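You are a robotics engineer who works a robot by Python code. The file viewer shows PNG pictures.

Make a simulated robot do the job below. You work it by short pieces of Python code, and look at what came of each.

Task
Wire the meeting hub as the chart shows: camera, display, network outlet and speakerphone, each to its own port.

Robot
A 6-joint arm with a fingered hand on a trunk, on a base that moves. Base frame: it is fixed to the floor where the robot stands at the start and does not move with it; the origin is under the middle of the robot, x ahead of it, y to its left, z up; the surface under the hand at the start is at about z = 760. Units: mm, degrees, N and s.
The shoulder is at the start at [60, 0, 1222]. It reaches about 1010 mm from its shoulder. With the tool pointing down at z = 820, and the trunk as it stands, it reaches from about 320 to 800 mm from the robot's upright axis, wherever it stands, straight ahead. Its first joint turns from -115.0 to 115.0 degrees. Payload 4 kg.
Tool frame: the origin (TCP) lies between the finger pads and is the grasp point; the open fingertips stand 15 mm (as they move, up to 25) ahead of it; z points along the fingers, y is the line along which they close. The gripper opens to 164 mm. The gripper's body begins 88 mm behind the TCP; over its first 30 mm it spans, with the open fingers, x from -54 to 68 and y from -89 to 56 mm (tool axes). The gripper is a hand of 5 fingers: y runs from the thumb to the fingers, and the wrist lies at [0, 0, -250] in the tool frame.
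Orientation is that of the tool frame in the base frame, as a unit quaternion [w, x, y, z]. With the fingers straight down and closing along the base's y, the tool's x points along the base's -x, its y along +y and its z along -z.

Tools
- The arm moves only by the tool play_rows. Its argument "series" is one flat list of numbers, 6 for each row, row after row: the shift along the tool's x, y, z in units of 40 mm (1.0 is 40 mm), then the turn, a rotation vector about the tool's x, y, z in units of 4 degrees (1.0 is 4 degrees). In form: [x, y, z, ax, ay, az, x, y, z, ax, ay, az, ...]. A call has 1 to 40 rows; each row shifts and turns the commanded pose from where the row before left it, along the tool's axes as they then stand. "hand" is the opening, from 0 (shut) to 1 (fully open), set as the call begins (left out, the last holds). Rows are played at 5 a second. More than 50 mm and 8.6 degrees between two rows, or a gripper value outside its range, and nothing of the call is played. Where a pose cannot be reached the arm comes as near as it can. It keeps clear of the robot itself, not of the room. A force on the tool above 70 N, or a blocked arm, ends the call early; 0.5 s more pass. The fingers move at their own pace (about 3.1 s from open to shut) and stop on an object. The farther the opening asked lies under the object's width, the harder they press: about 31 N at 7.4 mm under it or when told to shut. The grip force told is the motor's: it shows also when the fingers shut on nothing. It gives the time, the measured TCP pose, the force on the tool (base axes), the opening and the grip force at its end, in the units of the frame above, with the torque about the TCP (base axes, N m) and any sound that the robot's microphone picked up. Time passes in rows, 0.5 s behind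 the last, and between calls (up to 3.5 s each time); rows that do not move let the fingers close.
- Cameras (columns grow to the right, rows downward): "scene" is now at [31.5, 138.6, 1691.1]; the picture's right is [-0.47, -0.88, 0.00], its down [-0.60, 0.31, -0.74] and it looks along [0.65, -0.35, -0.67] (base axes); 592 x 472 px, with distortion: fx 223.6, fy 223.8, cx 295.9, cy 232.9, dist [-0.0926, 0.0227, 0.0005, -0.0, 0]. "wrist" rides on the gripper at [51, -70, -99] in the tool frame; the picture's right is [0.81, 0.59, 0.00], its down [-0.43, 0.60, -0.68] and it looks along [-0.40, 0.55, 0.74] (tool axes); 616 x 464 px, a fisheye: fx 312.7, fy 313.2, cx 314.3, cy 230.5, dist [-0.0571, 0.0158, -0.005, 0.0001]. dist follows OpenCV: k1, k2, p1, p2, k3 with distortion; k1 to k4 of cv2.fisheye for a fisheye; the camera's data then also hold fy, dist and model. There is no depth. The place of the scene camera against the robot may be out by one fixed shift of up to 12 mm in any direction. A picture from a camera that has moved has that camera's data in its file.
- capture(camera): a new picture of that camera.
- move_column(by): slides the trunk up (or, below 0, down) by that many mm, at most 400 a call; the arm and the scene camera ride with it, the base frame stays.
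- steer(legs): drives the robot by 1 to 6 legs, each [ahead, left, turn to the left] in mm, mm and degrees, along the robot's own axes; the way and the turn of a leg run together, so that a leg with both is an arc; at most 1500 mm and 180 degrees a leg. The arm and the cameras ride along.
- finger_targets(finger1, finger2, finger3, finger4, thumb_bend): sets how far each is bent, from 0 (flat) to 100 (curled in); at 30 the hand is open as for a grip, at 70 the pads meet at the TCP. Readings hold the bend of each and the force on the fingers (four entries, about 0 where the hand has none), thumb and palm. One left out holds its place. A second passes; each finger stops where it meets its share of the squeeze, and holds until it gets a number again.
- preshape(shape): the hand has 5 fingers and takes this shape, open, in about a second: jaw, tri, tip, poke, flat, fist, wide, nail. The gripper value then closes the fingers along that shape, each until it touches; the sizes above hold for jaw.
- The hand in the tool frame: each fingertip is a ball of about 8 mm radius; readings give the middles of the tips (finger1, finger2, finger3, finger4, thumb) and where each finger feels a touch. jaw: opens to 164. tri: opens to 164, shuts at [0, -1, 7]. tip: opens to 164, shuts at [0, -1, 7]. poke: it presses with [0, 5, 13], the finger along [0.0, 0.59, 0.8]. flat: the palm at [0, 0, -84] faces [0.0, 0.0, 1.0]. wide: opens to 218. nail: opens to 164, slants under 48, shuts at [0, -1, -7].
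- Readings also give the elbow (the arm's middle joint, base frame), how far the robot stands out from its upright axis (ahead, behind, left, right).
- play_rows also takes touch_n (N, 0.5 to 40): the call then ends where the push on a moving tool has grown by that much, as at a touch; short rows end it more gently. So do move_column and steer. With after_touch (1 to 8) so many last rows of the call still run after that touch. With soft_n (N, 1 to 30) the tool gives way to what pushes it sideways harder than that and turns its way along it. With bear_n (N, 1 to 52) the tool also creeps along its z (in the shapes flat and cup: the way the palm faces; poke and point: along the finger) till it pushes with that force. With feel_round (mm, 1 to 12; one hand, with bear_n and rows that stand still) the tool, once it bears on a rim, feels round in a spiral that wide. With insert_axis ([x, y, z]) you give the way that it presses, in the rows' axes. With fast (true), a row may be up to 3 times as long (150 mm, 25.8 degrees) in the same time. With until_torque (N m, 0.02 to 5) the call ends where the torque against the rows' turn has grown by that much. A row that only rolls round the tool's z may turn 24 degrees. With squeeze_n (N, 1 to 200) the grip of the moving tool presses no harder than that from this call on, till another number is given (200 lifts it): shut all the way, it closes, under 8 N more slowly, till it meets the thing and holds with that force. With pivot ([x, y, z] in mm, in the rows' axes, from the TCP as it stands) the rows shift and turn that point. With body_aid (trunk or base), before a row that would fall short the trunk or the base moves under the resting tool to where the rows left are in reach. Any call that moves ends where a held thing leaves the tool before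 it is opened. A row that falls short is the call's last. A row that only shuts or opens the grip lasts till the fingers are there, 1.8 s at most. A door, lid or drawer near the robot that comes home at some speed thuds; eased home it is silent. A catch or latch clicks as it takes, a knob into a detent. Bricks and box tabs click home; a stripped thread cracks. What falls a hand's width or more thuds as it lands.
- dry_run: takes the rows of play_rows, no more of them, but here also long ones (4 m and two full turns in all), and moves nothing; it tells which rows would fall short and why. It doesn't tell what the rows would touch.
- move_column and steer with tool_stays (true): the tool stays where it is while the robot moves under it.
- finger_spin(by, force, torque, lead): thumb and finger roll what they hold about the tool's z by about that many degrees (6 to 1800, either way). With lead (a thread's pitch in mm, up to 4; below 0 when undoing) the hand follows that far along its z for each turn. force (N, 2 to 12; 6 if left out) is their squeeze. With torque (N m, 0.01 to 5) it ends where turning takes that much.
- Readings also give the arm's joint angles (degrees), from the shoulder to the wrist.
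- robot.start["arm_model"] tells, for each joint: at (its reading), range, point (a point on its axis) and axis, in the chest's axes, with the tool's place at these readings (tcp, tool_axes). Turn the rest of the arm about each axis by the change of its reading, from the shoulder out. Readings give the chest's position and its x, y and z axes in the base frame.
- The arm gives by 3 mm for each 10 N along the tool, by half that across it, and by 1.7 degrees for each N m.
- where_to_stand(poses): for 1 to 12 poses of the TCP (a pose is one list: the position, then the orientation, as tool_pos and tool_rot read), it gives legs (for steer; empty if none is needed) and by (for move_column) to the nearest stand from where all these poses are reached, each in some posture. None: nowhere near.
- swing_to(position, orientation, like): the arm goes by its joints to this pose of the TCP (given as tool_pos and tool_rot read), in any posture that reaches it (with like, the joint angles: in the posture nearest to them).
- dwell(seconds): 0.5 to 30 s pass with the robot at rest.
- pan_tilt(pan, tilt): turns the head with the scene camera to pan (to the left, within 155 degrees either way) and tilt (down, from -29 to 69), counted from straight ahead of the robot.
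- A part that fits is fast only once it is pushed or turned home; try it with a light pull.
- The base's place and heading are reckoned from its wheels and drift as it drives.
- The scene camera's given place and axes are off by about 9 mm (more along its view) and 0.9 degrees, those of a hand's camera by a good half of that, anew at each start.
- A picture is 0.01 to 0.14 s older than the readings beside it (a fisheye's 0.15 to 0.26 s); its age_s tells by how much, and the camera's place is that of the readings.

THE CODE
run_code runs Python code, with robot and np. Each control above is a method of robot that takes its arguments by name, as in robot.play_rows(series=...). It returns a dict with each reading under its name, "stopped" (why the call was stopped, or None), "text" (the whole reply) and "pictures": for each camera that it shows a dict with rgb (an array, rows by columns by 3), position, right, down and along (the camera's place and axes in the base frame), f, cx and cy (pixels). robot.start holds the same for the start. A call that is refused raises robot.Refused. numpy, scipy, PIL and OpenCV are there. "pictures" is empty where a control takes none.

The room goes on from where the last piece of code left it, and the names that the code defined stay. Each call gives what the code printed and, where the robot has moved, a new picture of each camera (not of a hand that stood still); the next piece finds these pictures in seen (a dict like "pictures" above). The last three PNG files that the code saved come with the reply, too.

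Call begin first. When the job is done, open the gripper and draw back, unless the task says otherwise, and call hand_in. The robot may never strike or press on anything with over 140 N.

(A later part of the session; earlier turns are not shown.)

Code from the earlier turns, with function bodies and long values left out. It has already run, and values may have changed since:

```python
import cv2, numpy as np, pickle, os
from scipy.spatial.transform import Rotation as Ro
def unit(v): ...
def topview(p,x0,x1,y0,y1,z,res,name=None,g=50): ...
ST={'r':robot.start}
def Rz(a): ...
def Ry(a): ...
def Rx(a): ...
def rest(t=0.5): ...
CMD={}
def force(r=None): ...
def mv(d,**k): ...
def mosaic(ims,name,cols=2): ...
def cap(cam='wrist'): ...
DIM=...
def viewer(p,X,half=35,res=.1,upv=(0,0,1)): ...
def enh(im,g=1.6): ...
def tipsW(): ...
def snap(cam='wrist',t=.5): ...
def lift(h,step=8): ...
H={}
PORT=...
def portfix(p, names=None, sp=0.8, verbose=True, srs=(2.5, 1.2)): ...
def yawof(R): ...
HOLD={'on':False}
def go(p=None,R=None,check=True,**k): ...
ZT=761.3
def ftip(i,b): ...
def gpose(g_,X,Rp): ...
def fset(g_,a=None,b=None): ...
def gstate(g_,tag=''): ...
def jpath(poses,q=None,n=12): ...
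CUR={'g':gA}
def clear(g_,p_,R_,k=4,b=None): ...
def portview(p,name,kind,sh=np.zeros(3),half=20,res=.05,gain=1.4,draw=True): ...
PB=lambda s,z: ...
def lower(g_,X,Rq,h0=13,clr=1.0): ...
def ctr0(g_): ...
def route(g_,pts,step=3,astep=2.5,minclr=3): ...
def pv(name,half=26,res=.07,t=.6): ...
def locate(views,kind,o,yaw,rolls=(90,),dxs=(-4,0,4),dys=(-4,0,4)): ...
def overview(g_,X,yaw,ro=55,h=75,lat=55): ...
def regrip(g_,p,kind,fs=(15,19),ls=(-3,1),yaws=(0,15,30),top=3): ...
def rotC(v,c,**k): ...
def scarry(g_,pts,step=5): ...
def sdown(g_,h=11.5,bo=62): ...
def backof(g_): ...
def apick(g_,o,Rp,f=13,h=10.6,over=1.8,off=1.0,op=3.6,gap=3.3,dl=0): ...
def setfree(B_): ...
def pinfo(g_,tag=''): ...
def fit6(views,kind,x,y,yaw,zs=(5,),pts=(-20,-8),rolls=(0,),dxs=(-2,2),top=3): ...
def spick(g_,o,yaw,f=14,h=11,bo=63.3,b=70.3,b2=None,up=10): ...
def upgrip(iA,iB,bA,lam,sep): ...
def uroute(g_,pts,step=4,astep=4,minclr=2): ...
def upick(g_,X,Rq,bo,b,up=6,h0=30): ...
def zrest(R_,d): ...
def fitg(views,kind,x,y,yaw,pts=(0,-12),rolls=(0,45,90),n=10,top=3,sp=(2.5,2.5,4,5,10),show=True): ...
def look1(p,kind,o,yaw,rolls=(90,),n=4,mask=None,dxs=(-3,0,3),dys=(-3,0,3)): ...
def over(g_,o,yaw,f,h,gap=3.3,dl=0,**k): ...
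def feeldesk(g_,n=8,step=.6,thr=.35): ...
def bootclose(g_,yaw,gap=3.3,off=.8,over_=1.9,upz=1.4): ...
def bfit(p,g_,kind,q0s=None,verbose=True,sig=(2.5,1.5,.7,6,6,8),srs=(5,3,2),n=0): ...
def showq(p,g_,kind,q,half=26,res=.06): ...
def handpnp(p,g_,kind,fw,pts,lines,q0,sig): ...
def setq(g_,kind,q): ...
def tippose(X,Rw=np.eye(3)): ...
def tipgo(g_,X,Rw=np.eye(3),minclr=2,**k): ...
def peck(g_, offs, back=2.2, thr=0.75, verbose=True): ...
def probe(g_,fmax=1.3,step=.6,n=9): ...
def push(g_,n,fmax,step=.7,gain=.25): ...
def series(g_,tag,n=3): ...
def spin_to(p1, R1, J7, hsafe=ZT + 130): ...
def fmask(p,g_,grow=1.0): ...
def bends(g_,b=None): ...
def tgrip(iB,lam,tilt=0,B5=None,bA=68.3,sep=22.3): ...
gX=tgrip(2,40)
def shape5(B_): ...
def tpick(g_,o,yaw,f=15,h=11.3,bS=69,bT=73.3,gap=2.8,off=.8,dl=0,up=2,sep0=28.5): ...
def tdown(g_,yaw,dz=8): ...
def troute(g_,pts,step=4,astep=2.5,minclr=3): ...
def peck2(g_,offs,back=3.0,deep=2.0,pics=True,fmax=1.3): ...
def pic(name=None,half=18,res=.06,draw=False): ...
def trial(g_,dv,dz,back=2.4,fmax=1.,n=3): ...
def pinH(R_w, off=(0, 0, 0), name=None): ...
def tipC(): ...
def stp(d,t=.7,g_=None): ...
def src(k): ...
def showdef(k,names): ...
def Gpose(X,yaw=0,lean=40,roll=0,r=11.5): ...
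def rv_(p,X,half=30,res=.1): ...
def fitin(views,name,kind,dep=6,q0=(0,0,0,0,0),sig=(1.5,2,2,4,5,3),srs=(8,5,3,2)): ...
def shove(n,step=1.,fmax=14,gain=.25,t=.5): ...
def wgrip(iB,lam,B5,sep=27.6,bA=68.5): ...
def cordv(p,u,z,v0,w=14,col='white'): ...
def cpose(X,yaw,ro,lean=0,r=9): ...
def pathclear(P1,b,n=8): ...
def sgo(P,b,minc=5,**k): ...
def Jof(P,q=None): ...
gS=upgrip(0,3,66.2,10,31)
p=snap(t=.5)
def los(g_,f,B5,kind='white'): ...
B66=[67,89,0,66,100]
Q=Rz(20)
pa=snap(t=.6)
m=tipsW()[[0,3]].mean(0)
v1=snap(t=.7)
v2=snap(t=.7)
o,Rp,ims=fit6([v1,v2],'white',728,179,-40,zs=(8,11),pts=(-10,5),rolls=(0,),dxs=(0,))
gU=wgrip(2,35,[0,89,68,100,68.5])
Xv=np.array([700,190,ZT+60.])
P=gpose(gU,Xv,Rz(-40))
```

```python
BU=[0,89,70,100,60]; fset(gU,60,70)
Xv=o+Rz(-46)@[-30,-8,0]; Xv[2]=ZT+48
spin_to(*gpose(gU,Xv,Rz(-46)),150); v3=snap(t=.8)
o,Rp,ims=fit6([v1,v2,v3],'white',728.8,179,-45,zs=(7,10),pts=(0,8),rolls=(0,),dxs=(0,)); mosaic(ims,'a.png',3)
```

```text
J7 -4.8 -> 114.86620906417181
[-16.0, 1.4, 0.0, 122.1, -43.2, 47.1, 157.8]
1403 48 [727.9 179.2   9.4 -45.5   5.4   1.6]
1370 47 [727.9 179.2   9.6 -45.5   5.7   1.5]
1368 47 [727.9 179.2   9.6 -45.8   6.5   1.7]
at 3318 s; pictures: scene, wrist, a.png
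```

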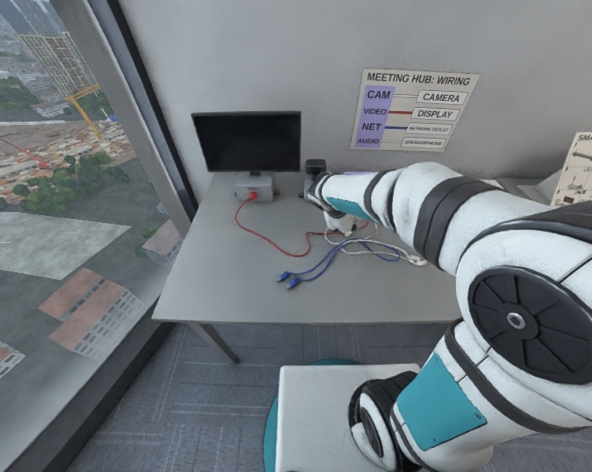

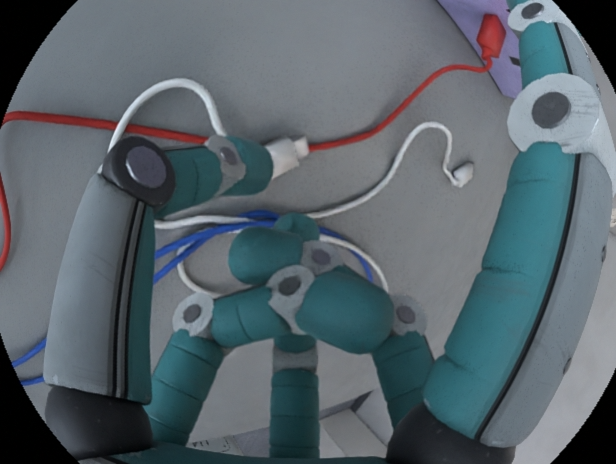

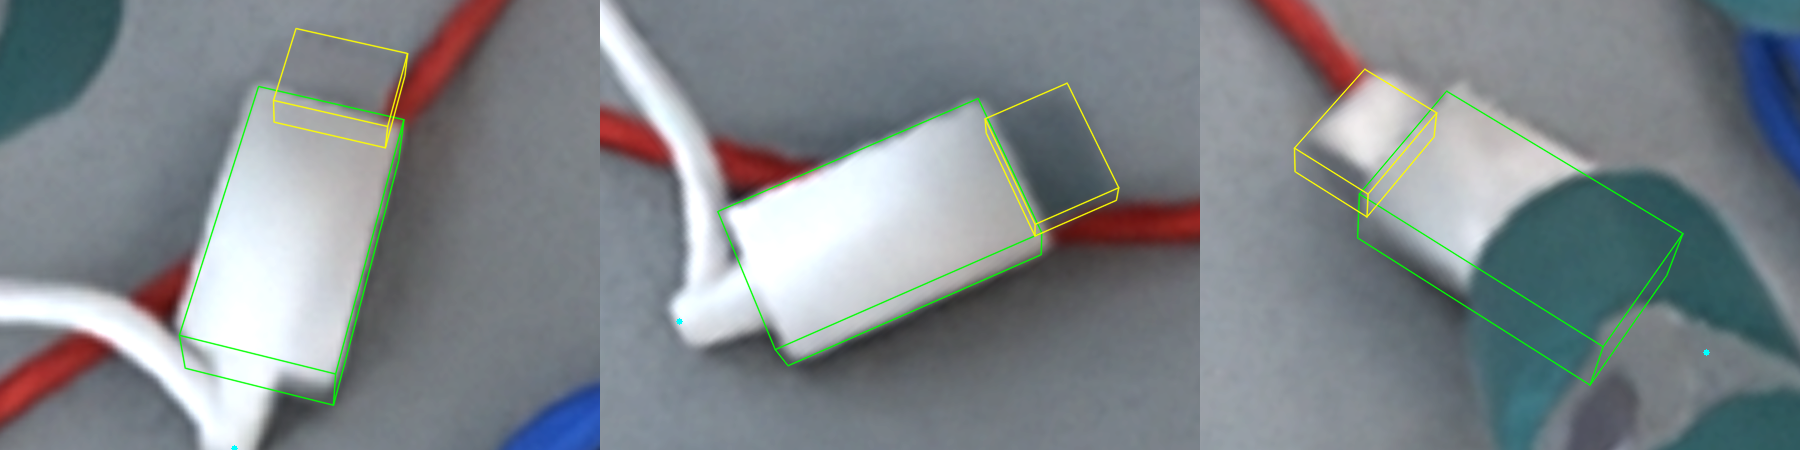

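```python
def wpick(g_,o,Rp,kind,f=16,h=None,bS=70,bT=67.5,gap=3.,off=.7,gapA=4.5,up=2,hmin=8.3):
    d=DIM[kind]; yaw=yawof(Rp); Rq=Rz(yaw); CUR['g']=g_; n=g_['n']; s=np.sign((Rq@g_['M'].T@n)@Rq[:,1]); nW=Rq[:,1]*s   # nW: towards the thumb
    tB=ftip(g_['iB'],bS); c0=o+Rp@[-f,0,0]; h=max(c0[2]-ZT,hmin) if h is None else h
    bs=np.arange(50,72,.1); bo=bs[np.argmin([abs((ftip(4,b)-tB)@n-(d['W']+16+gap+gapA)) for b in bs])]
    R=Rq@g_['M'].T; XB=np.array([c0[0],c0[1],ZT])-nW*(d['W']/2+8+gap); P=lambda z:XB+[0,0,z]-R@tB
    B5=list(g_['B5']); B5[g_['iB']]=bS; B5[4]=bo; c=clear(g_,P(h),R,k=3,b=B5); print(c,'bo',bo.round(1),'h',round(h,1)); assert all(k[0]>(-2.5 if k[1]=='desk' else 5) for k in c)
    fset(g_,bo,bS); sgo((P(36),R),B5,step=8); hs=[]
    for z in (32,28,24):
        go(P(z),R,step=2,show=False); rest(.5); hs.append(tipsW()[g_['iB']]-XB-[0,0,z])
    err=np.mean(hs,0); print('err',err.round(1))
    go(P(h)-err*.8,R,step=1.5,touch_n=3,show=False); pa=snap(t=.5); gstate(g_,'down')
    if max(ST['r']['finger forces'][:5])>.6 or force()[2]>1.: mv([0,0,1.],step=1,show=False); rest(.5); gstate(g_,'up')
    mv(nW*(gap-off),step=1,show=False); rest(.5)
    fset(g_,bT,None); gstate(g_,'shut'); g_.pop('q',None)
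    for i in range(up):
        mv([0,0,4],step=1,show=False); rest(.6); gstate(g_,'lift')
    return pa
o=o+Rz(-45.5)@[0,-.7,0]
pa=wpick(gU,o,Rp,'white',f=16,h=11.4); p=snap(t=.5)
mosaic([pa['rgb'],p['rgb']],'a.png',2)
```

```text
[(-2.5, 'desk', 'f5.tip'), (69.0, 'hub', 'f1.tip'), (100.5, 'cambase', 'f1.tip')] bo 58.0 h 11.4
Traceback (most recent call last):
  File "code414", line 19, in <module>
    pa=wpick(gU,o,Rp,'white',f=16,h=11.4); p=snap(t=.5)
  File "code414", line 6, in wpick
    B5=list(g_['B5']); B5[g_['iB']]=bS; B5[4]=bo; c=clear(g_,P(h),R,k=3,b=B5); print(c,'bo',bo.round(1),'h',round(h,1)); assert all(k[0]>(-2.5 if k[1]=='desk' else 5) for k in c)
                                                                                                                                ~~~^^^^^^^^^^^^^^^^^^^^^^^^^^^^^^^^^^^^^^^^^^^^^^^
AssertionError
at 3318 s; pictures: none, as the robot has not moved
```

```python
def wpick(g_,o,Rp,kind,f=16,h=None,bS=70,bT=67.5,gap=2.6,off=.7,gapA=3.2,up=2,hmin=8.3,ro=5):
    d=DIM[kind]; yaw=yawof(Rp); Rq=Rz(yaw); CUR['g']=g_; n=g_['n']; s=np.sign((Rq@g_['M'].T@n)@Rq[:,1]); nW=Rq[:,1]*s   # nW: towards the thumb
    tB=ftip(g_['iB'],bS); c0=o+Rp@[-f,0,0]; h=max(c0[2]-ZT,hmin) if h is None else h
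    bs=np.arange(50,72,.1); bo=bs[np.argmin([abs((ftip(4,b)-tB)@n-(d['W']+16+gap+gapA)) for b in bs])]
    R=Rq@Rx(ro*s)@g_['M'].T; XB=np.array([c0[0],c0[1],ZT])-nW*(d['W']/2+8+gap); P=lambda z:XB+[0,0,z]-R@tB
    B5=list(g_['B5']); B5[g_['iB']]=bS; B5[4]=bo; c=clear(g_,P(h),R,k=3,b=B5); print(c,'bo',bo.round(1),'h',round(h,1)); assert all(k[0]>(-1 if k[1]=='desk' else 5) for k in c)
    fset(g_,bo,bS); sgo((P(36),R),B5,step=8); hs=[]
    for z in (32,28,24):
        go(P(z),R,step=2,show=False); rest(.5); hs.append(tipsW()[g_['iB']]-XB-[0,0,z])
    err=np.mean(hs,0); print('err',err.round(1))
    go(P(h)-err*.8,R,step=1.5,touch_n=3,show=False); pa=snap(t=.5); gstate(g_,'down')
    if max(ST['r']['finger forces'][:5])>.6 or force()[2]>1.: mv([0,0,1.],step=1,show=False); rest(.5); gstate(g_,'up')
    mv(nW*(gap-off),step=1,show=False); rest(.5)
    fset(g_,bT,None); gstate(g_,'shut'); g_.pop('q',None)
    for i in range(up):
        mv([0,0,4],step=1,show=False); rest(.6); gstate(g_,'lift')
    return pa
pa=wpick(gU,o,Rp,'white',f=14,h=11.8); p=snap(t=.5)
mosaic([pa['rgb'],p['rgb']],'a.png',2)
```

```text
[(1.5, 'desk', 'f5.tip'), (71.0, 'hub', 'f1.tip'), (106.5, 'cambase', 'f1.tip')] bo 58.9 h 11.8
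clr (25.7, 'desk', 'f5.tip')
err [ 1.1  2.3 -0.4]
t 3326.4 pos [709.  181.2 780.2] dcmd [0. 0. 0.] [0. 0. 0.] F [0.3 0.1 0.4] w 97.6 J [-12   3   0 127 -49  36 164] STOP: stopped in row 9: the force on the tool changed by as much as was asked; the commanded pose now lies on the row's line, as far along as the tool got []
down A [ -0.5 -31.1   6.1] B [-4.8  6.2  5.3] sep 37.6 n [ 0.11 -0.99  0.02] ff [0.1, 0.1, 0.1, 0.1, 0.0] h [ 9.2 12.3] F [0.1 0.3 1.5] touch None None
up A [ -0.5 -31.1   6.1] B [-4.8  6.2  5.3] sep 37.6 n [ 0.11 -0.99  0.02] ff [0.0, 0.0, 0.0, 0.1, 0.0] h [ 9.4 12.6] F [-0.2  0.3  0.7] touch None None
shut A [-0.2 -5.2  0.3] B [-8.1 12.7 10.1] sep 21.9 n [ 0.36 -0.82 -0.45] ff [0.1, 0.0, 6.9, 0.0, 9.5] h [19.  9.] F [-0.1 -0.4  2.3] touch [-1.0, -4.0, 6.7] [-8.2, 6.4, 11.1]
lift A [ 0.2 -7.2  2.7] B [-8.3  8.8  8.9] sep 19.1 n [ 0.44 -0.84 -0.32] ff [0.0, 0.0, 6.6, 0.0, 8.7] h [20.7 13.1] F [ 0.1 -0.4 -0.3] touch [-3.5, -5.5, 8.5] [-8.7, 4.8, 12.6]
lift A [ 0.2 -7.2  2.7] B [-8.3  8.8  8.9] sep 19.1 n [ 0.44 -0.84 -0.32] ff [0.0, 0.1, 6.5, 0.0, 8.7] h [24.  16.4] F [ 0.1 -0.4 -0.3] touch [-4.7, -5.4, 8.8] [-9.5, 4.6, 12.1]
at 3335 s; pictures: scene, wrist, a.png
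```

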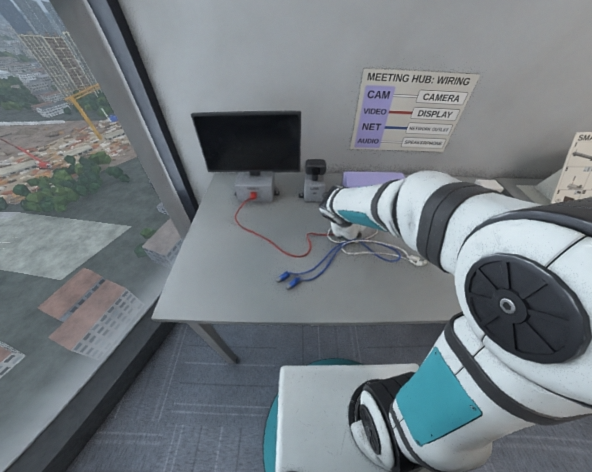

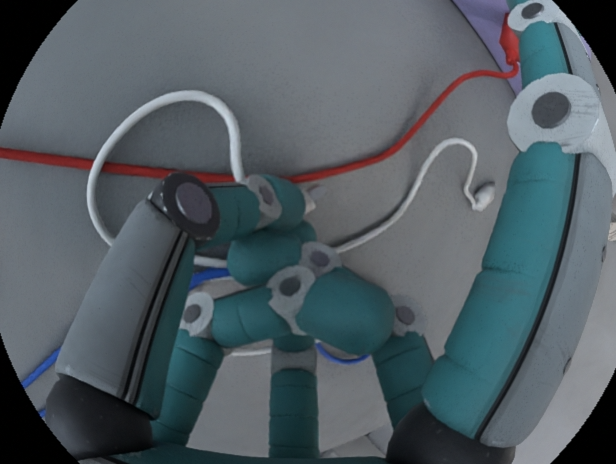

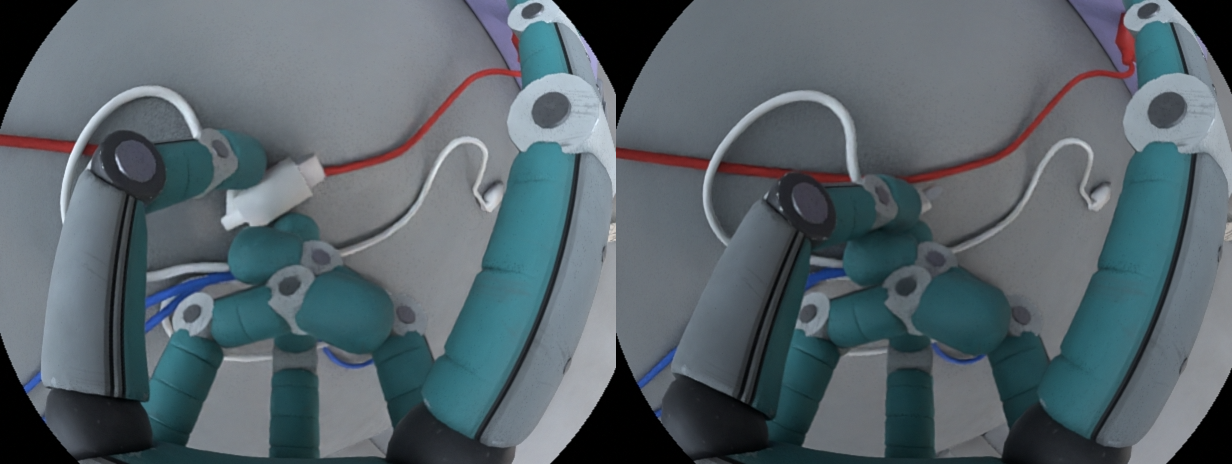

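```python
lift(10,step=2); p=snap(t=.6); gstate(gU); m=tipsW()[[4,2]].mean(0)
mosaic([enh(viewer(p,m,32,.07,upv=(0,0,1))[0],1.2)],'a.png',1); print(ST['r']['bend'])
```

```text
A [ 0.2 -7.2  2.7] B [-8.3  8.8  8.9] sep 19.1 n [ 0.44 -0.84 -0.32] ff [0.0, 0.0, 6.6, 0.0, 8.7] h [35.7 28.1] F [0.1 0.  0. ] touch [-3.7, -5.0, 9.2] [-8.5, 5.3, 12.7]
[0.0, 87.0, 66.0, 100.0, 75.0]
at 3336 s; pictures: scene, wrist, a.png
```

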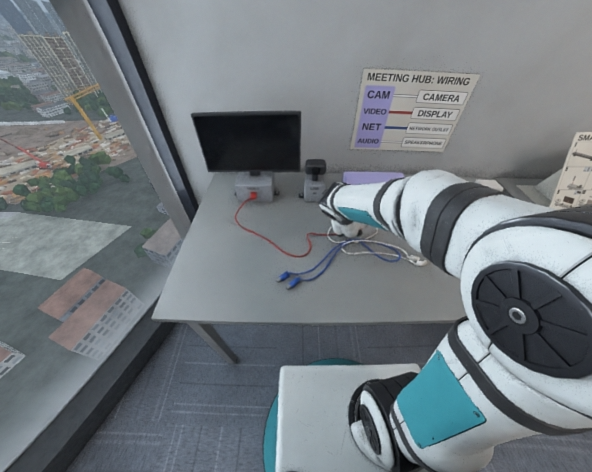

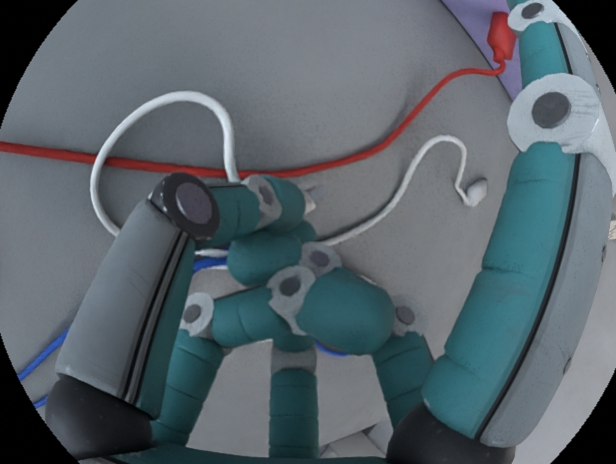

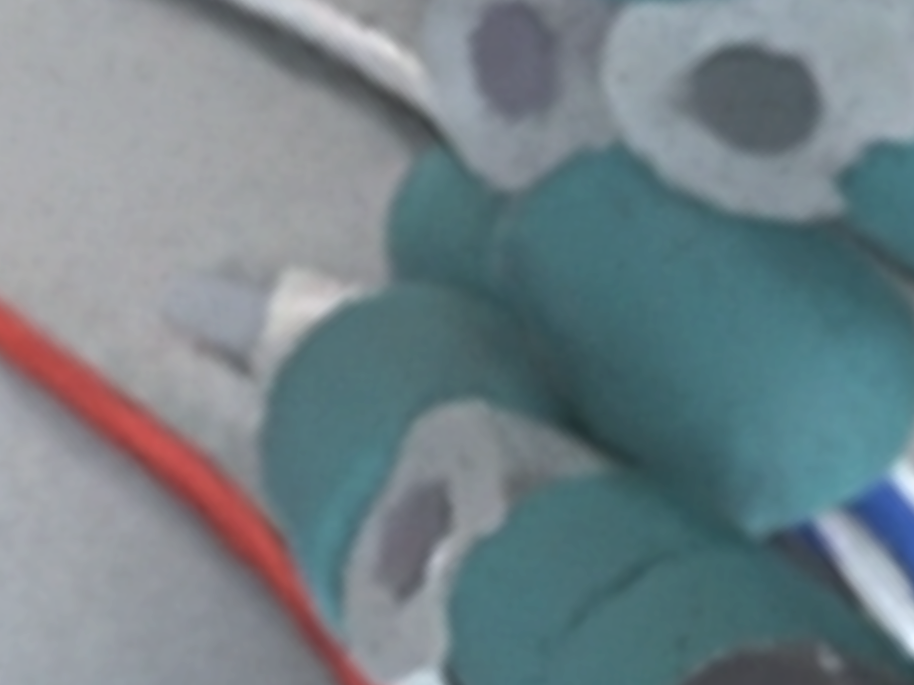

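```python
d=unit(m-p['position']); a=Rz(-45.5)[:,0]; dl=d@Rz(-45.5); print('ray in plug-yaw frame',dl.round(2),'roll of W',np.degrees(np.arctan2(-dl[2],-dl[1])).round(0))
BU=[0,89,66,100,72]
for dr in (0,15,25,35):
    Q=Rz(-45.5)@Rx(dr)@Rz(45.5); P=(m+Q@(CMD['p']-m),Q@CMD['R']); T=P[0]+np.array(ST['r']['fingertips'])@P[1].T
    print(dr,clear(None,*P,k=1,b=BU),(T[[4,2],2]-m[2]).round(1),Jof(P))
print(m-[0,0,ZT]); topview(p,660,860,60,300,ZT+3,.3,'b.png',20);
```

```text
ray in plug-yaw frame [ 0.24 -0.55 -0.8 ] roll of W 56.0
0 [(21.4, 'desk', 'f3.tip')] [ 3.8 -3.8] [-12.   1.   0. 126. -46.  38. 160.]
15 [(18.0, 'desk', 'f3.tip')] [ 6. -6.] [ -7.  -5.   0. 134. -50.  22. 170.]
25 [(15.9, 'desk', 'f3.tip')] [ 7.2 -7.2] [ -4.  -7.   0. 139. -66.  10. 188.]
35 [(11.1, 'desk', 'f3.2')] [ 8.1 -8.1] [   0.   -8.    0.  144. -164.    7.  289.]
[708.69 180.81  31.9 ]
at 3336 s; pictures: b.png
```

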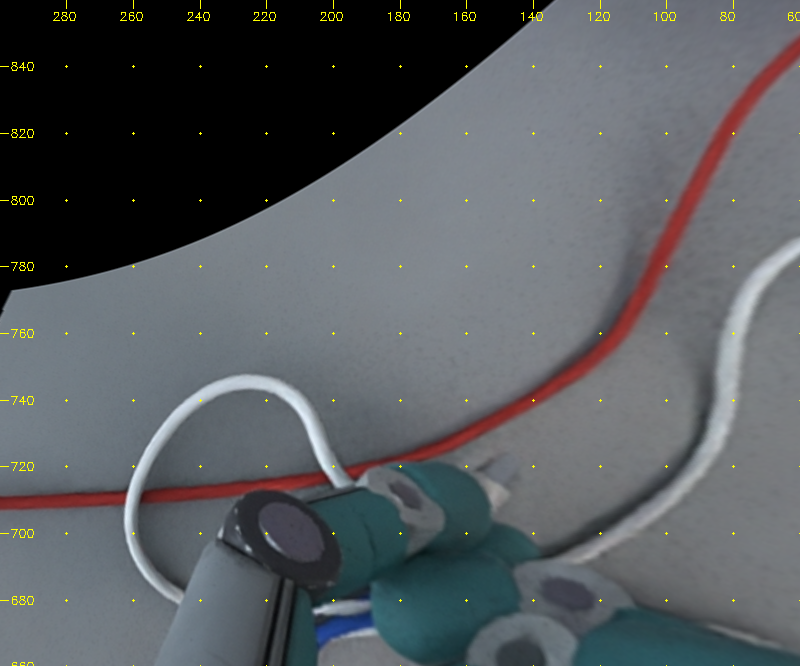

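```python
def carry(m1,Q,b,g_,**k):
    m=CMD['p']+CMD['R']@np.array(ST['r']['fingertips'])[[g_['iA'],g_['iB']]].mean(0)
    k.setdefault('step',4); k.setdefault('astep',3); sgo((np.array(m1,float)+[0,0,ZT]+Q@(CMD['p']-m),Q@CMD['R']),b,**k); rest(.5); gstate(g_); print(ST['r']['joint angles'])
carry([750,220,36],Rz(40),BU,gU)
carry([785,240,30],Rz(-5)@Rx(27)@Rz(5),BU,gU); pa=cap()
mv([0,0,-9],step=1.5,touch_n=1.5,show=False); rest(.5); gstate(gU); pb=cap()
m=tipsW()[[4,2]].mean(0); mosaic([enh(viewer(p_,m,32,.09,upv=(1,0,0))[0],1.2) for p_ in (pa,pb)],'a.png',2)
```

```text
clr (21.9, 'desk', 'f3.tip')
 A [ 0.2 -7.2  2.7] B [-8.8  8.3  8.9] sep 19.0 n [ 0.47 -0.82 -0.33] ff [0.0, 0.0, 6.6, 0.0, 9.1] h [38.5 30.5] F [-0.2 -0.1  0.2] touch [-3.8, -6.1, 10.2] [-9.5, 5.1, 14.0]
[-4.2, 0.9, 0.0, 125.6, -4.6, 18.1, 82.7]
clr (13.5, 'desk', 'f3.2')
 A [ 0.2 -7.2  2.7] B [-7.   9.2  9.1] sep 19.0 n [ 0.38 -0.86 -0.34] ff [0.1, 0.0, 5.1, 0.1, 8.7] h [35.7 21.5] F [ 0.3  0.4 -0. ] touch [-4.0, -5.9, 9.8] [-8.3, 4.6, 11.9]
[6.1, 8.6, 0.0, 122.2, 70.2, 28.2, 18.9]
 A [ 0.2 -7.2  2.7] B [-7.   9.2  9.1] sep 19.0 n [ 0.38 -0.86 -0.34] ff [0.0, 0.0, 5.0, 0.0, 8.6] h [26.5 12.3] F [ 0.3 -0.3 -0.2] touch [-4.1, -5.2, 10.0] [-7.9, 4.1, 12.1]
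at 3345 s; pictures: scene, wrist, a.png
```

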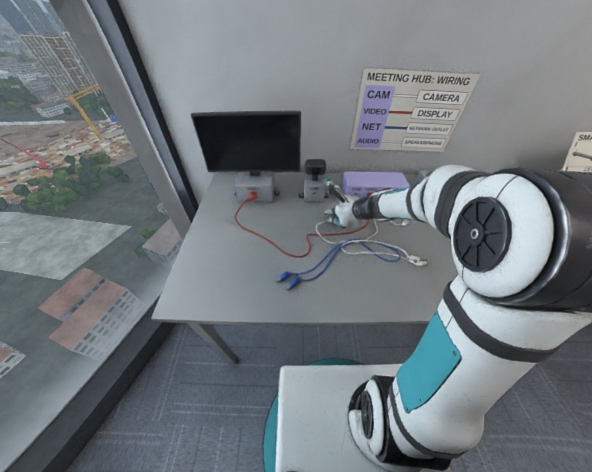

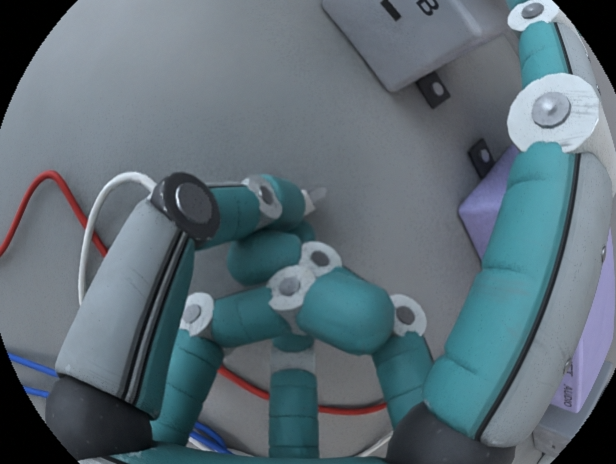

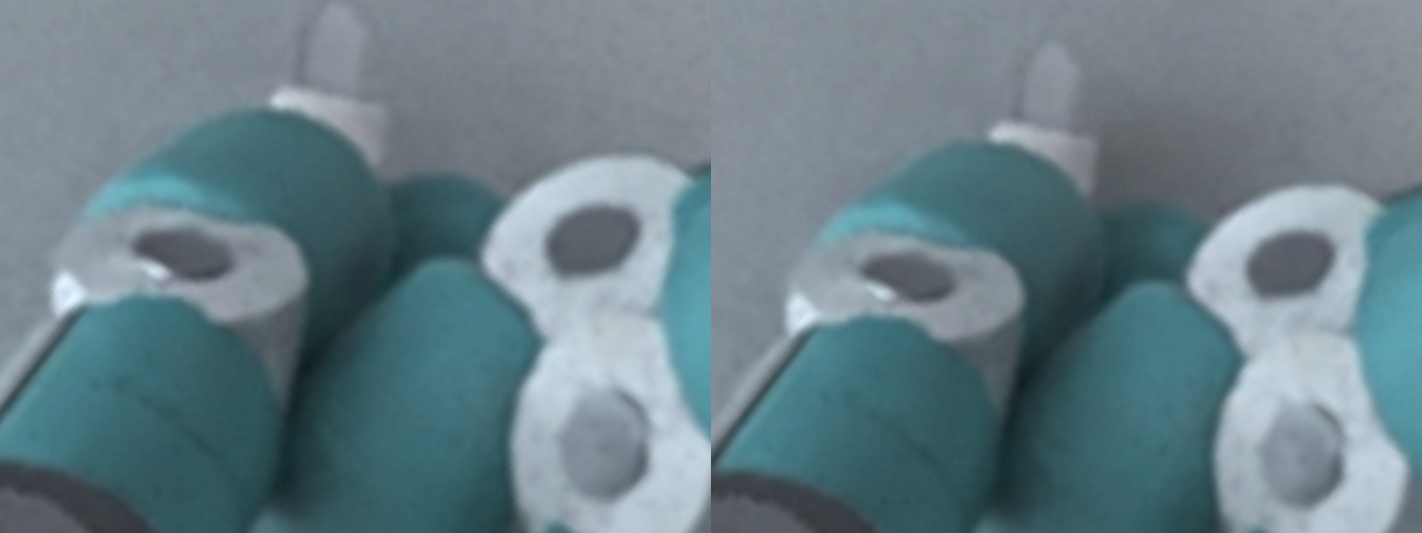

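```python
for i in range(5):
    mv([0,0,-.9],step=1,show=False); rest(.5)
    if force()[2]>.7: break
gstate(gU,f'set{i}')
fset(gU,62.5,66); rest(.6); p0=cap(); mv([0,-2,8],step=2,show=False); lift(28,step=4); v1=snap(t=.8)
mosaic([enh(viewer(p_,m*[1,1,0]+[0,0,ZT+8],36,.1,upv=(1,0,0))[0],1.2) for p_ in (p0,v1)],'a.png',2)
```

```text
set4 A [ 0.2 -7.2  2.7] B [-7.   9.2  9.1] sep 19.0 n [ 0.38 -0.86 -0.34] ff [0.0, 0.0, 5.6, 0.0, 9.4] h [21.8  7.6] F [0.7 0.4 1. ] touch [-4.0, -6.1, 10.4] [-9.0, 4.4, 10.9]
at 3356 s; pictures: scene, wrist, a.png
```

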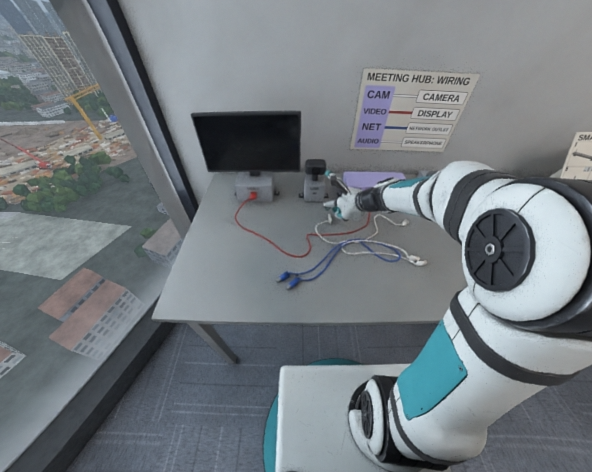

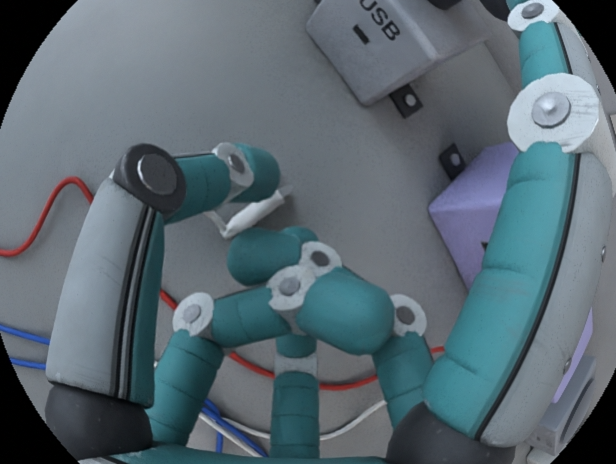

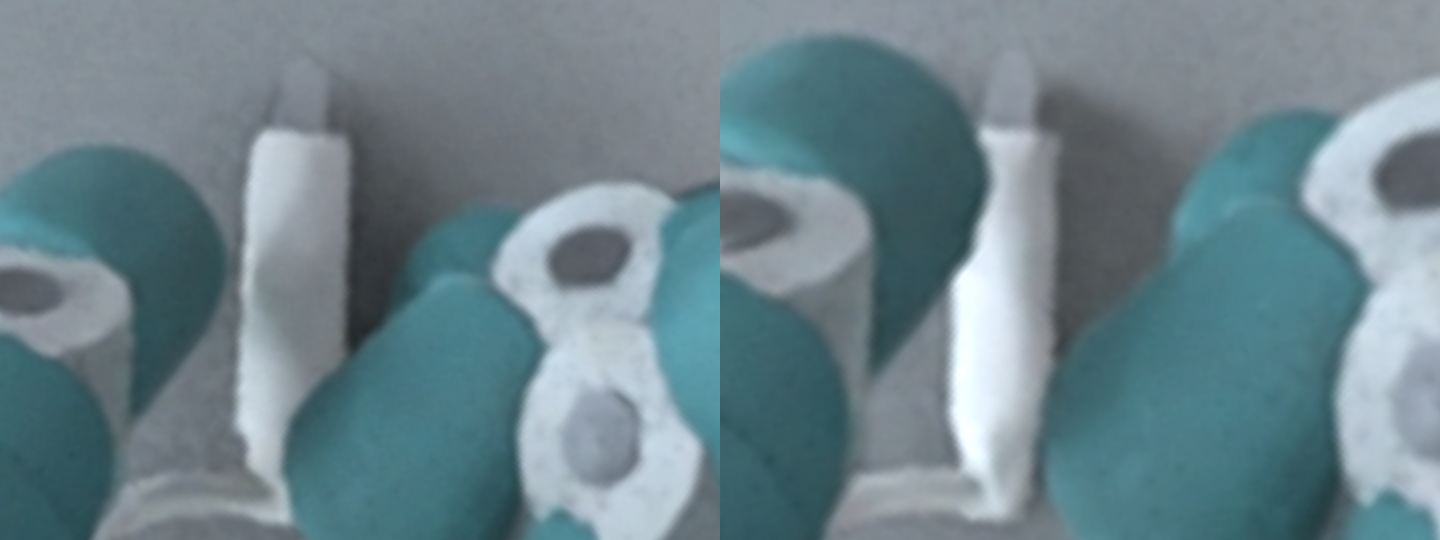

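```python
HT=dict(H); midT=np.array([-6,3.75,6.5])
qT=np.r_[(HT['o']-midT)@HT['R'],Ro.from_matrix(gX['M'].T@HT['R']).as_euler('ZYX',degrees=True)]; print('qT',qT.round(1))
fset(gX,63.5,70); o0=m*[1,1,0]+[14,4,ZT+7.5]
sgo(gpose(gX,o0*[1,1,0]+[-42,10,ZT+45],Rz(-5)@Rx(-90)),[0,89,70,100,63.5]); v2=snap(t=.8); print(ST['r']['joint angles'])
o,Rp=fitg([v1,v2],'white',o0[0],o0[1],-5,pts=(0,),rolls=(75,90,105),n=6)
```

```text
qT [21.7  5.3 -2.3 14.1  2.6 27.5]
clr (35.1, 'desk', 'f5.tip')
[-11.6, 0.5, 0.0, 126.3, -36.8, 17.4, 120.3]
1625 56 [799.5 246.4  -2.4  -2.4  90.7   0. ]
1548 52 [799.8 245.9  -4.5  -6.2  89.4  -0.1]
1534 53 [799.5 246.5  -2.1  -2.   90.8  -0. ]
at 3360 s; pictures: scene, wrist, a.png
```

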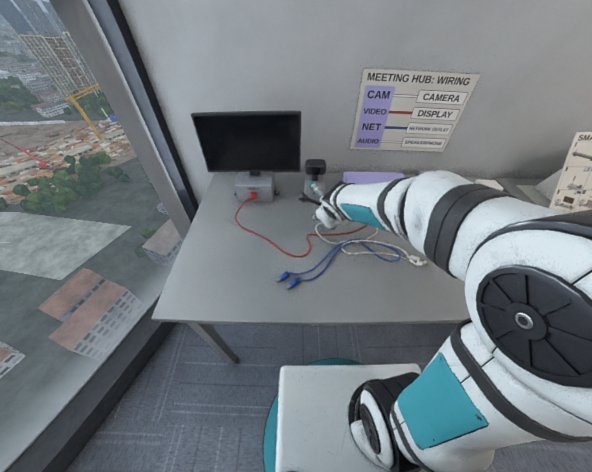

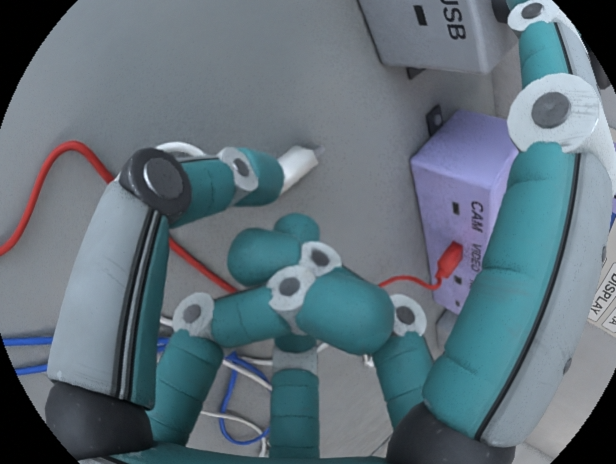

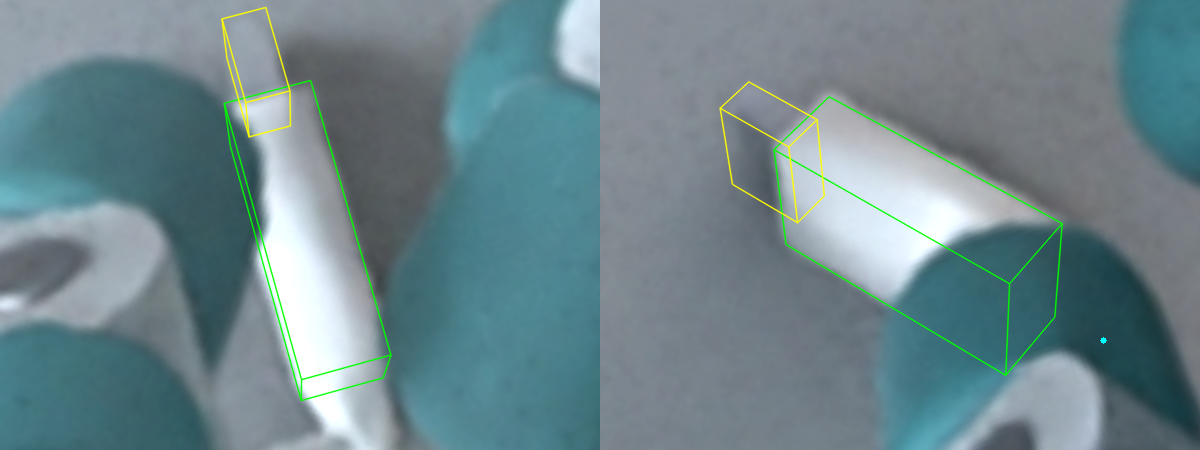

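```python
yw=yawof(Rp); tpick(gX,o,yw,f=17.5,h=11.8,bS=70,bT=70.6); p=snap(t=.5)
ims=[showq(p,gX,'white',q_,26,.08) for q_ in ([19,4,0,8,5,26],)]
ims.append(bfit(p,gX,'white',[[19,4,0,y,5,26] for y in (2,8,14)],sig=(2.5,1.5,.5,6,4,4),n=4)); mosaic(ims,'a.png',2)
```

```text
[(3.0, 'desk', 'f3.tip'), (28.3, 'cambase', 'f1.tip'), (45.4, 'camhead', 'f1.tip')] 63.60000000000012
err [-1.6  0.5 -0.5]
down A [  0.  -19.8   5.9] B [-4.7  5.9  5.8] sep 26.1 n [ 0.18 -0.98  0.  ] ff [0.0, 0.1, 0.1, 0.0, 0.0] h [12.9 15.3] F [-0.1  0.1 -0. ] touch None None
shut A [-0.6 -5.9  6. ] B [-7.9 13.3 10.1] sep 20.9 n [ 0.35 -0.92 -0.2 ] ff [0.0, 0.1, 8.5, 0.1, 8.5] h [15.1 11.3] F [0.1 0.1 1.2] touch [-1.6, 0.4, 7.5] [-5.1, 7.6, 8.4]
lift A [ 0.  -6.3  5.6] B [-11.1  11.2   9.8] sep 21.1 n [ 0.52 -0.83 -0.2 ] ff [0.0, 0.0, 8.5, 0.1, 8.1] h [18.8 12.3] F [-0.   0.5 -0.1] touch [-4.3, -2.1, 7.7] [-6.9, 6.4, 8.9]
lift A [ 0.  -6.3  5.6] B [-10.9  10.5   9.4] sep 20.4 n [ 0.53 -0.82 -0.19] ff [0.1, 0.0, 8.6, 0.0, 8.0] h [22.3 16. ] F [ 0. -0. -0.] touch [-3.6, -2.6, 8.0] [-8.1, 5.7, 9.2]
[(520, 20, [17.4, 5.5, 0.2, 5.8, 6.6, 29.7]), (503, 19, [17.4, 5.5, 0.2, 5.5, 6.0, 29.2]), (500, 19, [17.0, 5.0, 0.2, 4.3, 2.4, 31.6])] world ypr [ -9.1   5.7 -61.1]
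at 3374 s; pictures: scene, wrist, a.png
```

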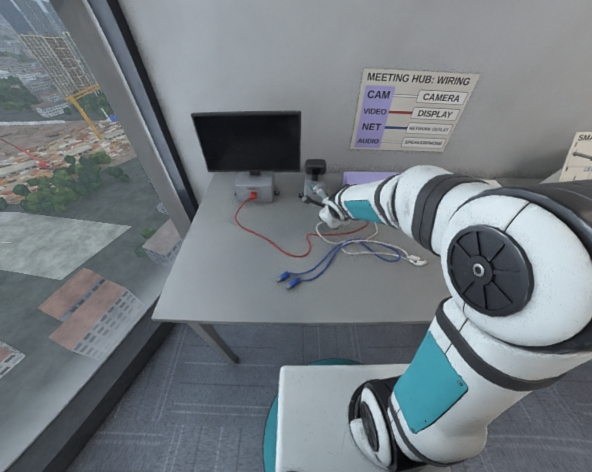

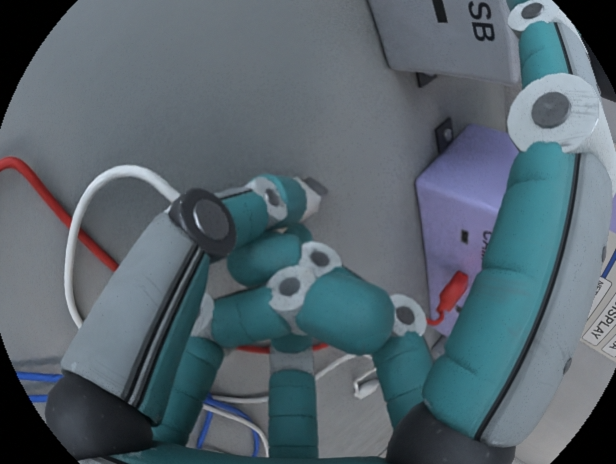

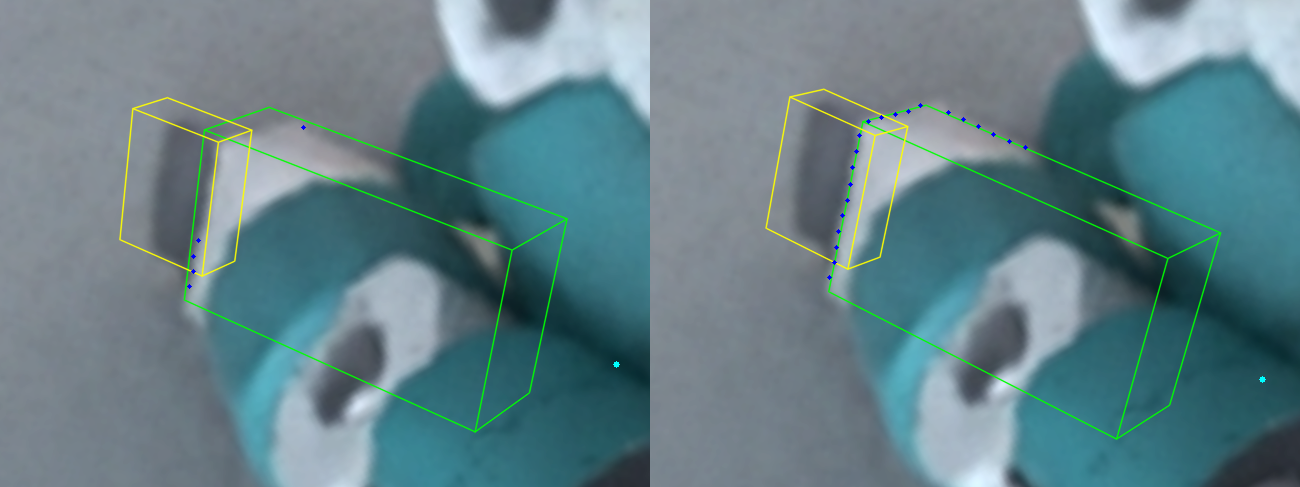

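```python
HOLD['on']=True; setq(gX,'white',[17.6,5.3,0,6.5,6,28]); gX['B5']=[0,87,66.5,100,71.5]; CUR['port']='camera'
pts=[([805,250,ZT+40],Ry(20)@Rx(-60)),([815,275,ZT+55],Ry(20)@Rx(-30)),([835,296,ZT+58],Ry(8)),(PORT['camera']+[-16,0,4],Ry(3))]
jpath([tippose(X,R_) for X,R_ in pts]); ok_=troute(gX,pts); p=snap(t=.8); gstate(gX)
im=bfit(p,gX,'white',sig=(2,1.5,.5,5,3,3),n=4); SH=portfix(p,['camera'],verbose=False); print('sh',SH.round(1),'tip',tipC().round(1))
mosaic([im,portview(p,'camera','white',SH,half=26,res=.08)],'a.png',2)
```

```text
[ -5.   8.   0. 111.   7.  34.  68.]  J7 68.0 104.0 min|J6| 14.0 J4max 123.0
[  3.   9.   0. 113.  49.  38.  47.]  J7 47.0 66.0 min|J6| 34.0 J4max 113.0
[  9.  15.   0. 123. 104.  50.   7.]  J7 7.0 43.0 min|J6| 38.0 J4max 123.0
[  8.  22.   0. 119. 111.  52.  -2.]  J7 -2.0 6.0 min|J6| 50.0 J4max 123.0
[805. 250. 801.] (33.3, 'camhead', 'f1.tip') ff 7.9 8.6 F [ 0.1  0.5 -0.2] J [ -5.   8.   0. 111.   6.  34.  68.]
[815. 275. 816.] (16.0, 'camhead', 'f1.tip') ff 7.8 8.2 F [0.4 0.1 0. ] J [  3.   9.   0. 113.  49.  38.  48.]
[835. 296. 819.] (22.1, 'camhead', 'f1.tip') ff 7.5 8.0 F [ 0.1  0.1 -0.3] J [  9.  15.   0. 123. 104.  50.   8.]
TOO CLOSE [868.  299.5 808.6] [(-1.7, 'camhead', 'f1.tip'), (11.3, 'desk', 'f3.1')]
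 A [ 0.  -6.3  5.6] B [-13.1   8.6  10.2] sep 20.4 n [ 0.64 -0.73 -0.23] ff [0.0, 0.0, 8.0, 0.1, 7.5] h [71.9 51.8] F [-0.1  0.1 -0.1] touch [-4.0, -2.7, 8.2] [-9.5, 5.8, 9.2]
[(147, 7, [16.1, 1.6, 0.0, -3.4, 4.0, 25.3]), (146, 7, [16.7, 2.7, -0.0, 2.2, 7.0, 29.1]), (146, 7, [16.7, 1.3, -0.0, 2.1, 7.1, 29.1])] world ypr [-8.   2.  -2.4]
sh [ 0.6 -1.5 -0.8] tip [-49.4  -7.4  18.5]
at 3384 s; pictures: scene, wrist, a.png
```

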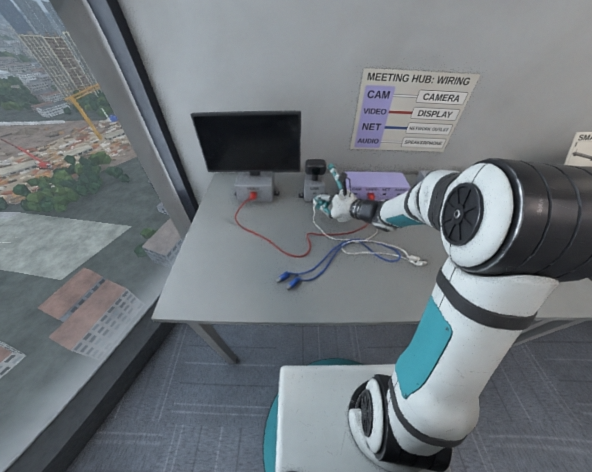

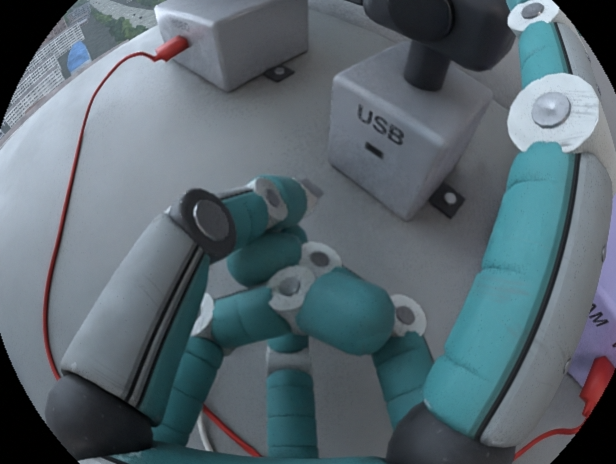

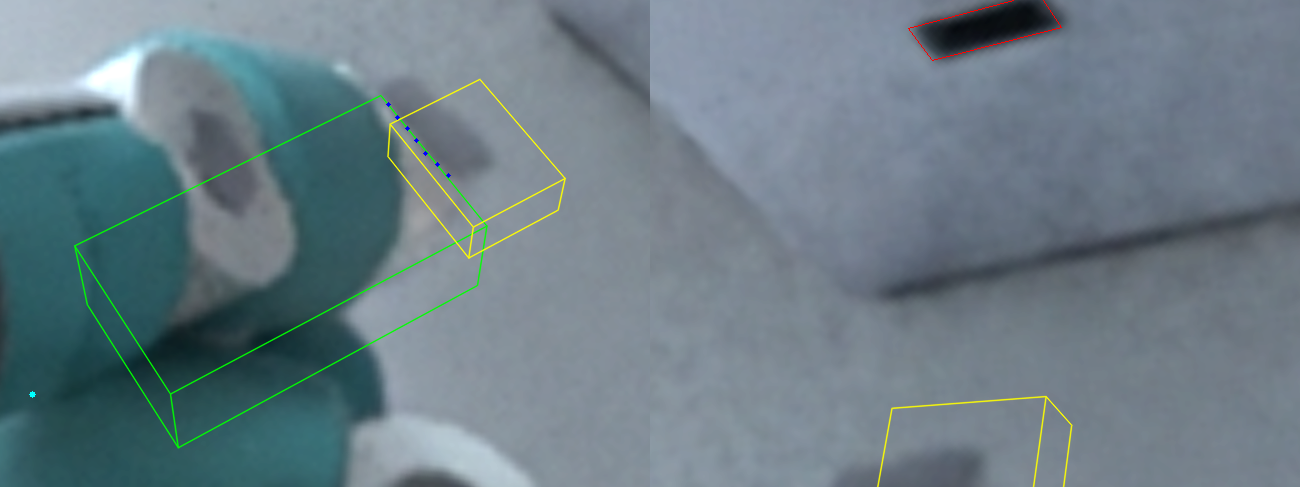

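```python
setq(gX,'white',[17,5.3,0,6,12,27])
pts=[([820,275,ZT+55],Ry(20)@Rx(-30)),([810,250,ZT+40],Ry(15)@Rx(-60)),([808,245,ZT+18],Rx(-78))]
jpath([tippose(X,R_) for X,R_ in pts]); ok_=troute(gX,pts); gstate(gX)
HOLD['on']=False
for i in range(14):
    mv([0,0,-1.],step=1,show=False); rest(.5)
    if force()[2]>.7: break
gstate(gX,f'set{i}'); m=tipsW()[[4,2]].mean(0)
fset(gX,63,67); rest(.6); lift(12,step=2); lift(22,step=4); fset(gX,63.5,70); v1=snap(t=.8)
sgo(gpose(gX,m*[1,1,0]+[-20,-14,ZT+50],Rx(-70)),[0,89,70,100,63.5]); v2=snap(t=.8)
o,Rp=fitg([v1,v2],'white',m[0]+17,m[1],0,pts=(0,),rolls=(0,75,90,105),n=6)
```

```text
[  6.  11.   0. 112.  57.  41.  35.]  J7 9.0 35.0 min|J6| 41.0 J4max 122.0
[ -2.   7.   0. 114.  20.  30.  49.]  J7 36.0 49.0 min|J6| 30.0 J4max 114.0
[-10.   5.   0. 127. -66.  10. 125.]  J7 50.0 125.0 min|J6| 10.0 J4max 127.0
[820. 275. 816.] (17.6, 'camhead', 'f1.tip') ff 7.2 7.9 F [-0.   0.1  0. ] J [  6.  10.   0. 112.  57.  41.  36.]
[810. 250. 801.] (40.9, 'camhead', 'f1.tip') ff 7.3 7.8 F [ 0.3 -0.2  0. ] J [ -2.   6.   0. 115.  21.  29.  49.]
[808. 245. 779.] (17.8, 'desk', 'f5.tip') ff 7.0 7.7 F [ 0.2 -0.1 -0.6] J [-10.   5.   0. 127. -67.   9. 127.]
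 A [ 0.  -6.3  5.6] B [-14.4   8.4  10. ] sep 21.0 n [ 0.68 -0.7  -0.21] ff [0.0, 0.1, 7.7, 0.1, 7.0] h [25.2 20.6] F [ 0.2 -0.1 -0.6] touch [-4.9, -2.5, 9.6] [-11.7, 5.1, 9.0]
set7 A [ 0.  -6.3  5.6] B [-14.4   8.4  10. ] sep 21.0 n [ 0.68 -0.7  -0.21] ff [0.1, 0.1, 8.1, 0.0, 8.2] h [18.  13.4] F [-0.5  0.6  1. ] touch [-4.9, -2.8, 8.9] [-11.5, 3.7, 9.5]
clr (36.9, 'desk', 'f5.tip')
491 17 [792.4 245.1  -4.  -18.1  91.6  -0.1]
378 14 [791.1 244.8  -3.7 -13.9  92.2   0.6]
347 13 [791.5 244.7  -3.1 -13.1  92.    0.5]
at 3413 s; pictures: scene, wrist, a.png
```

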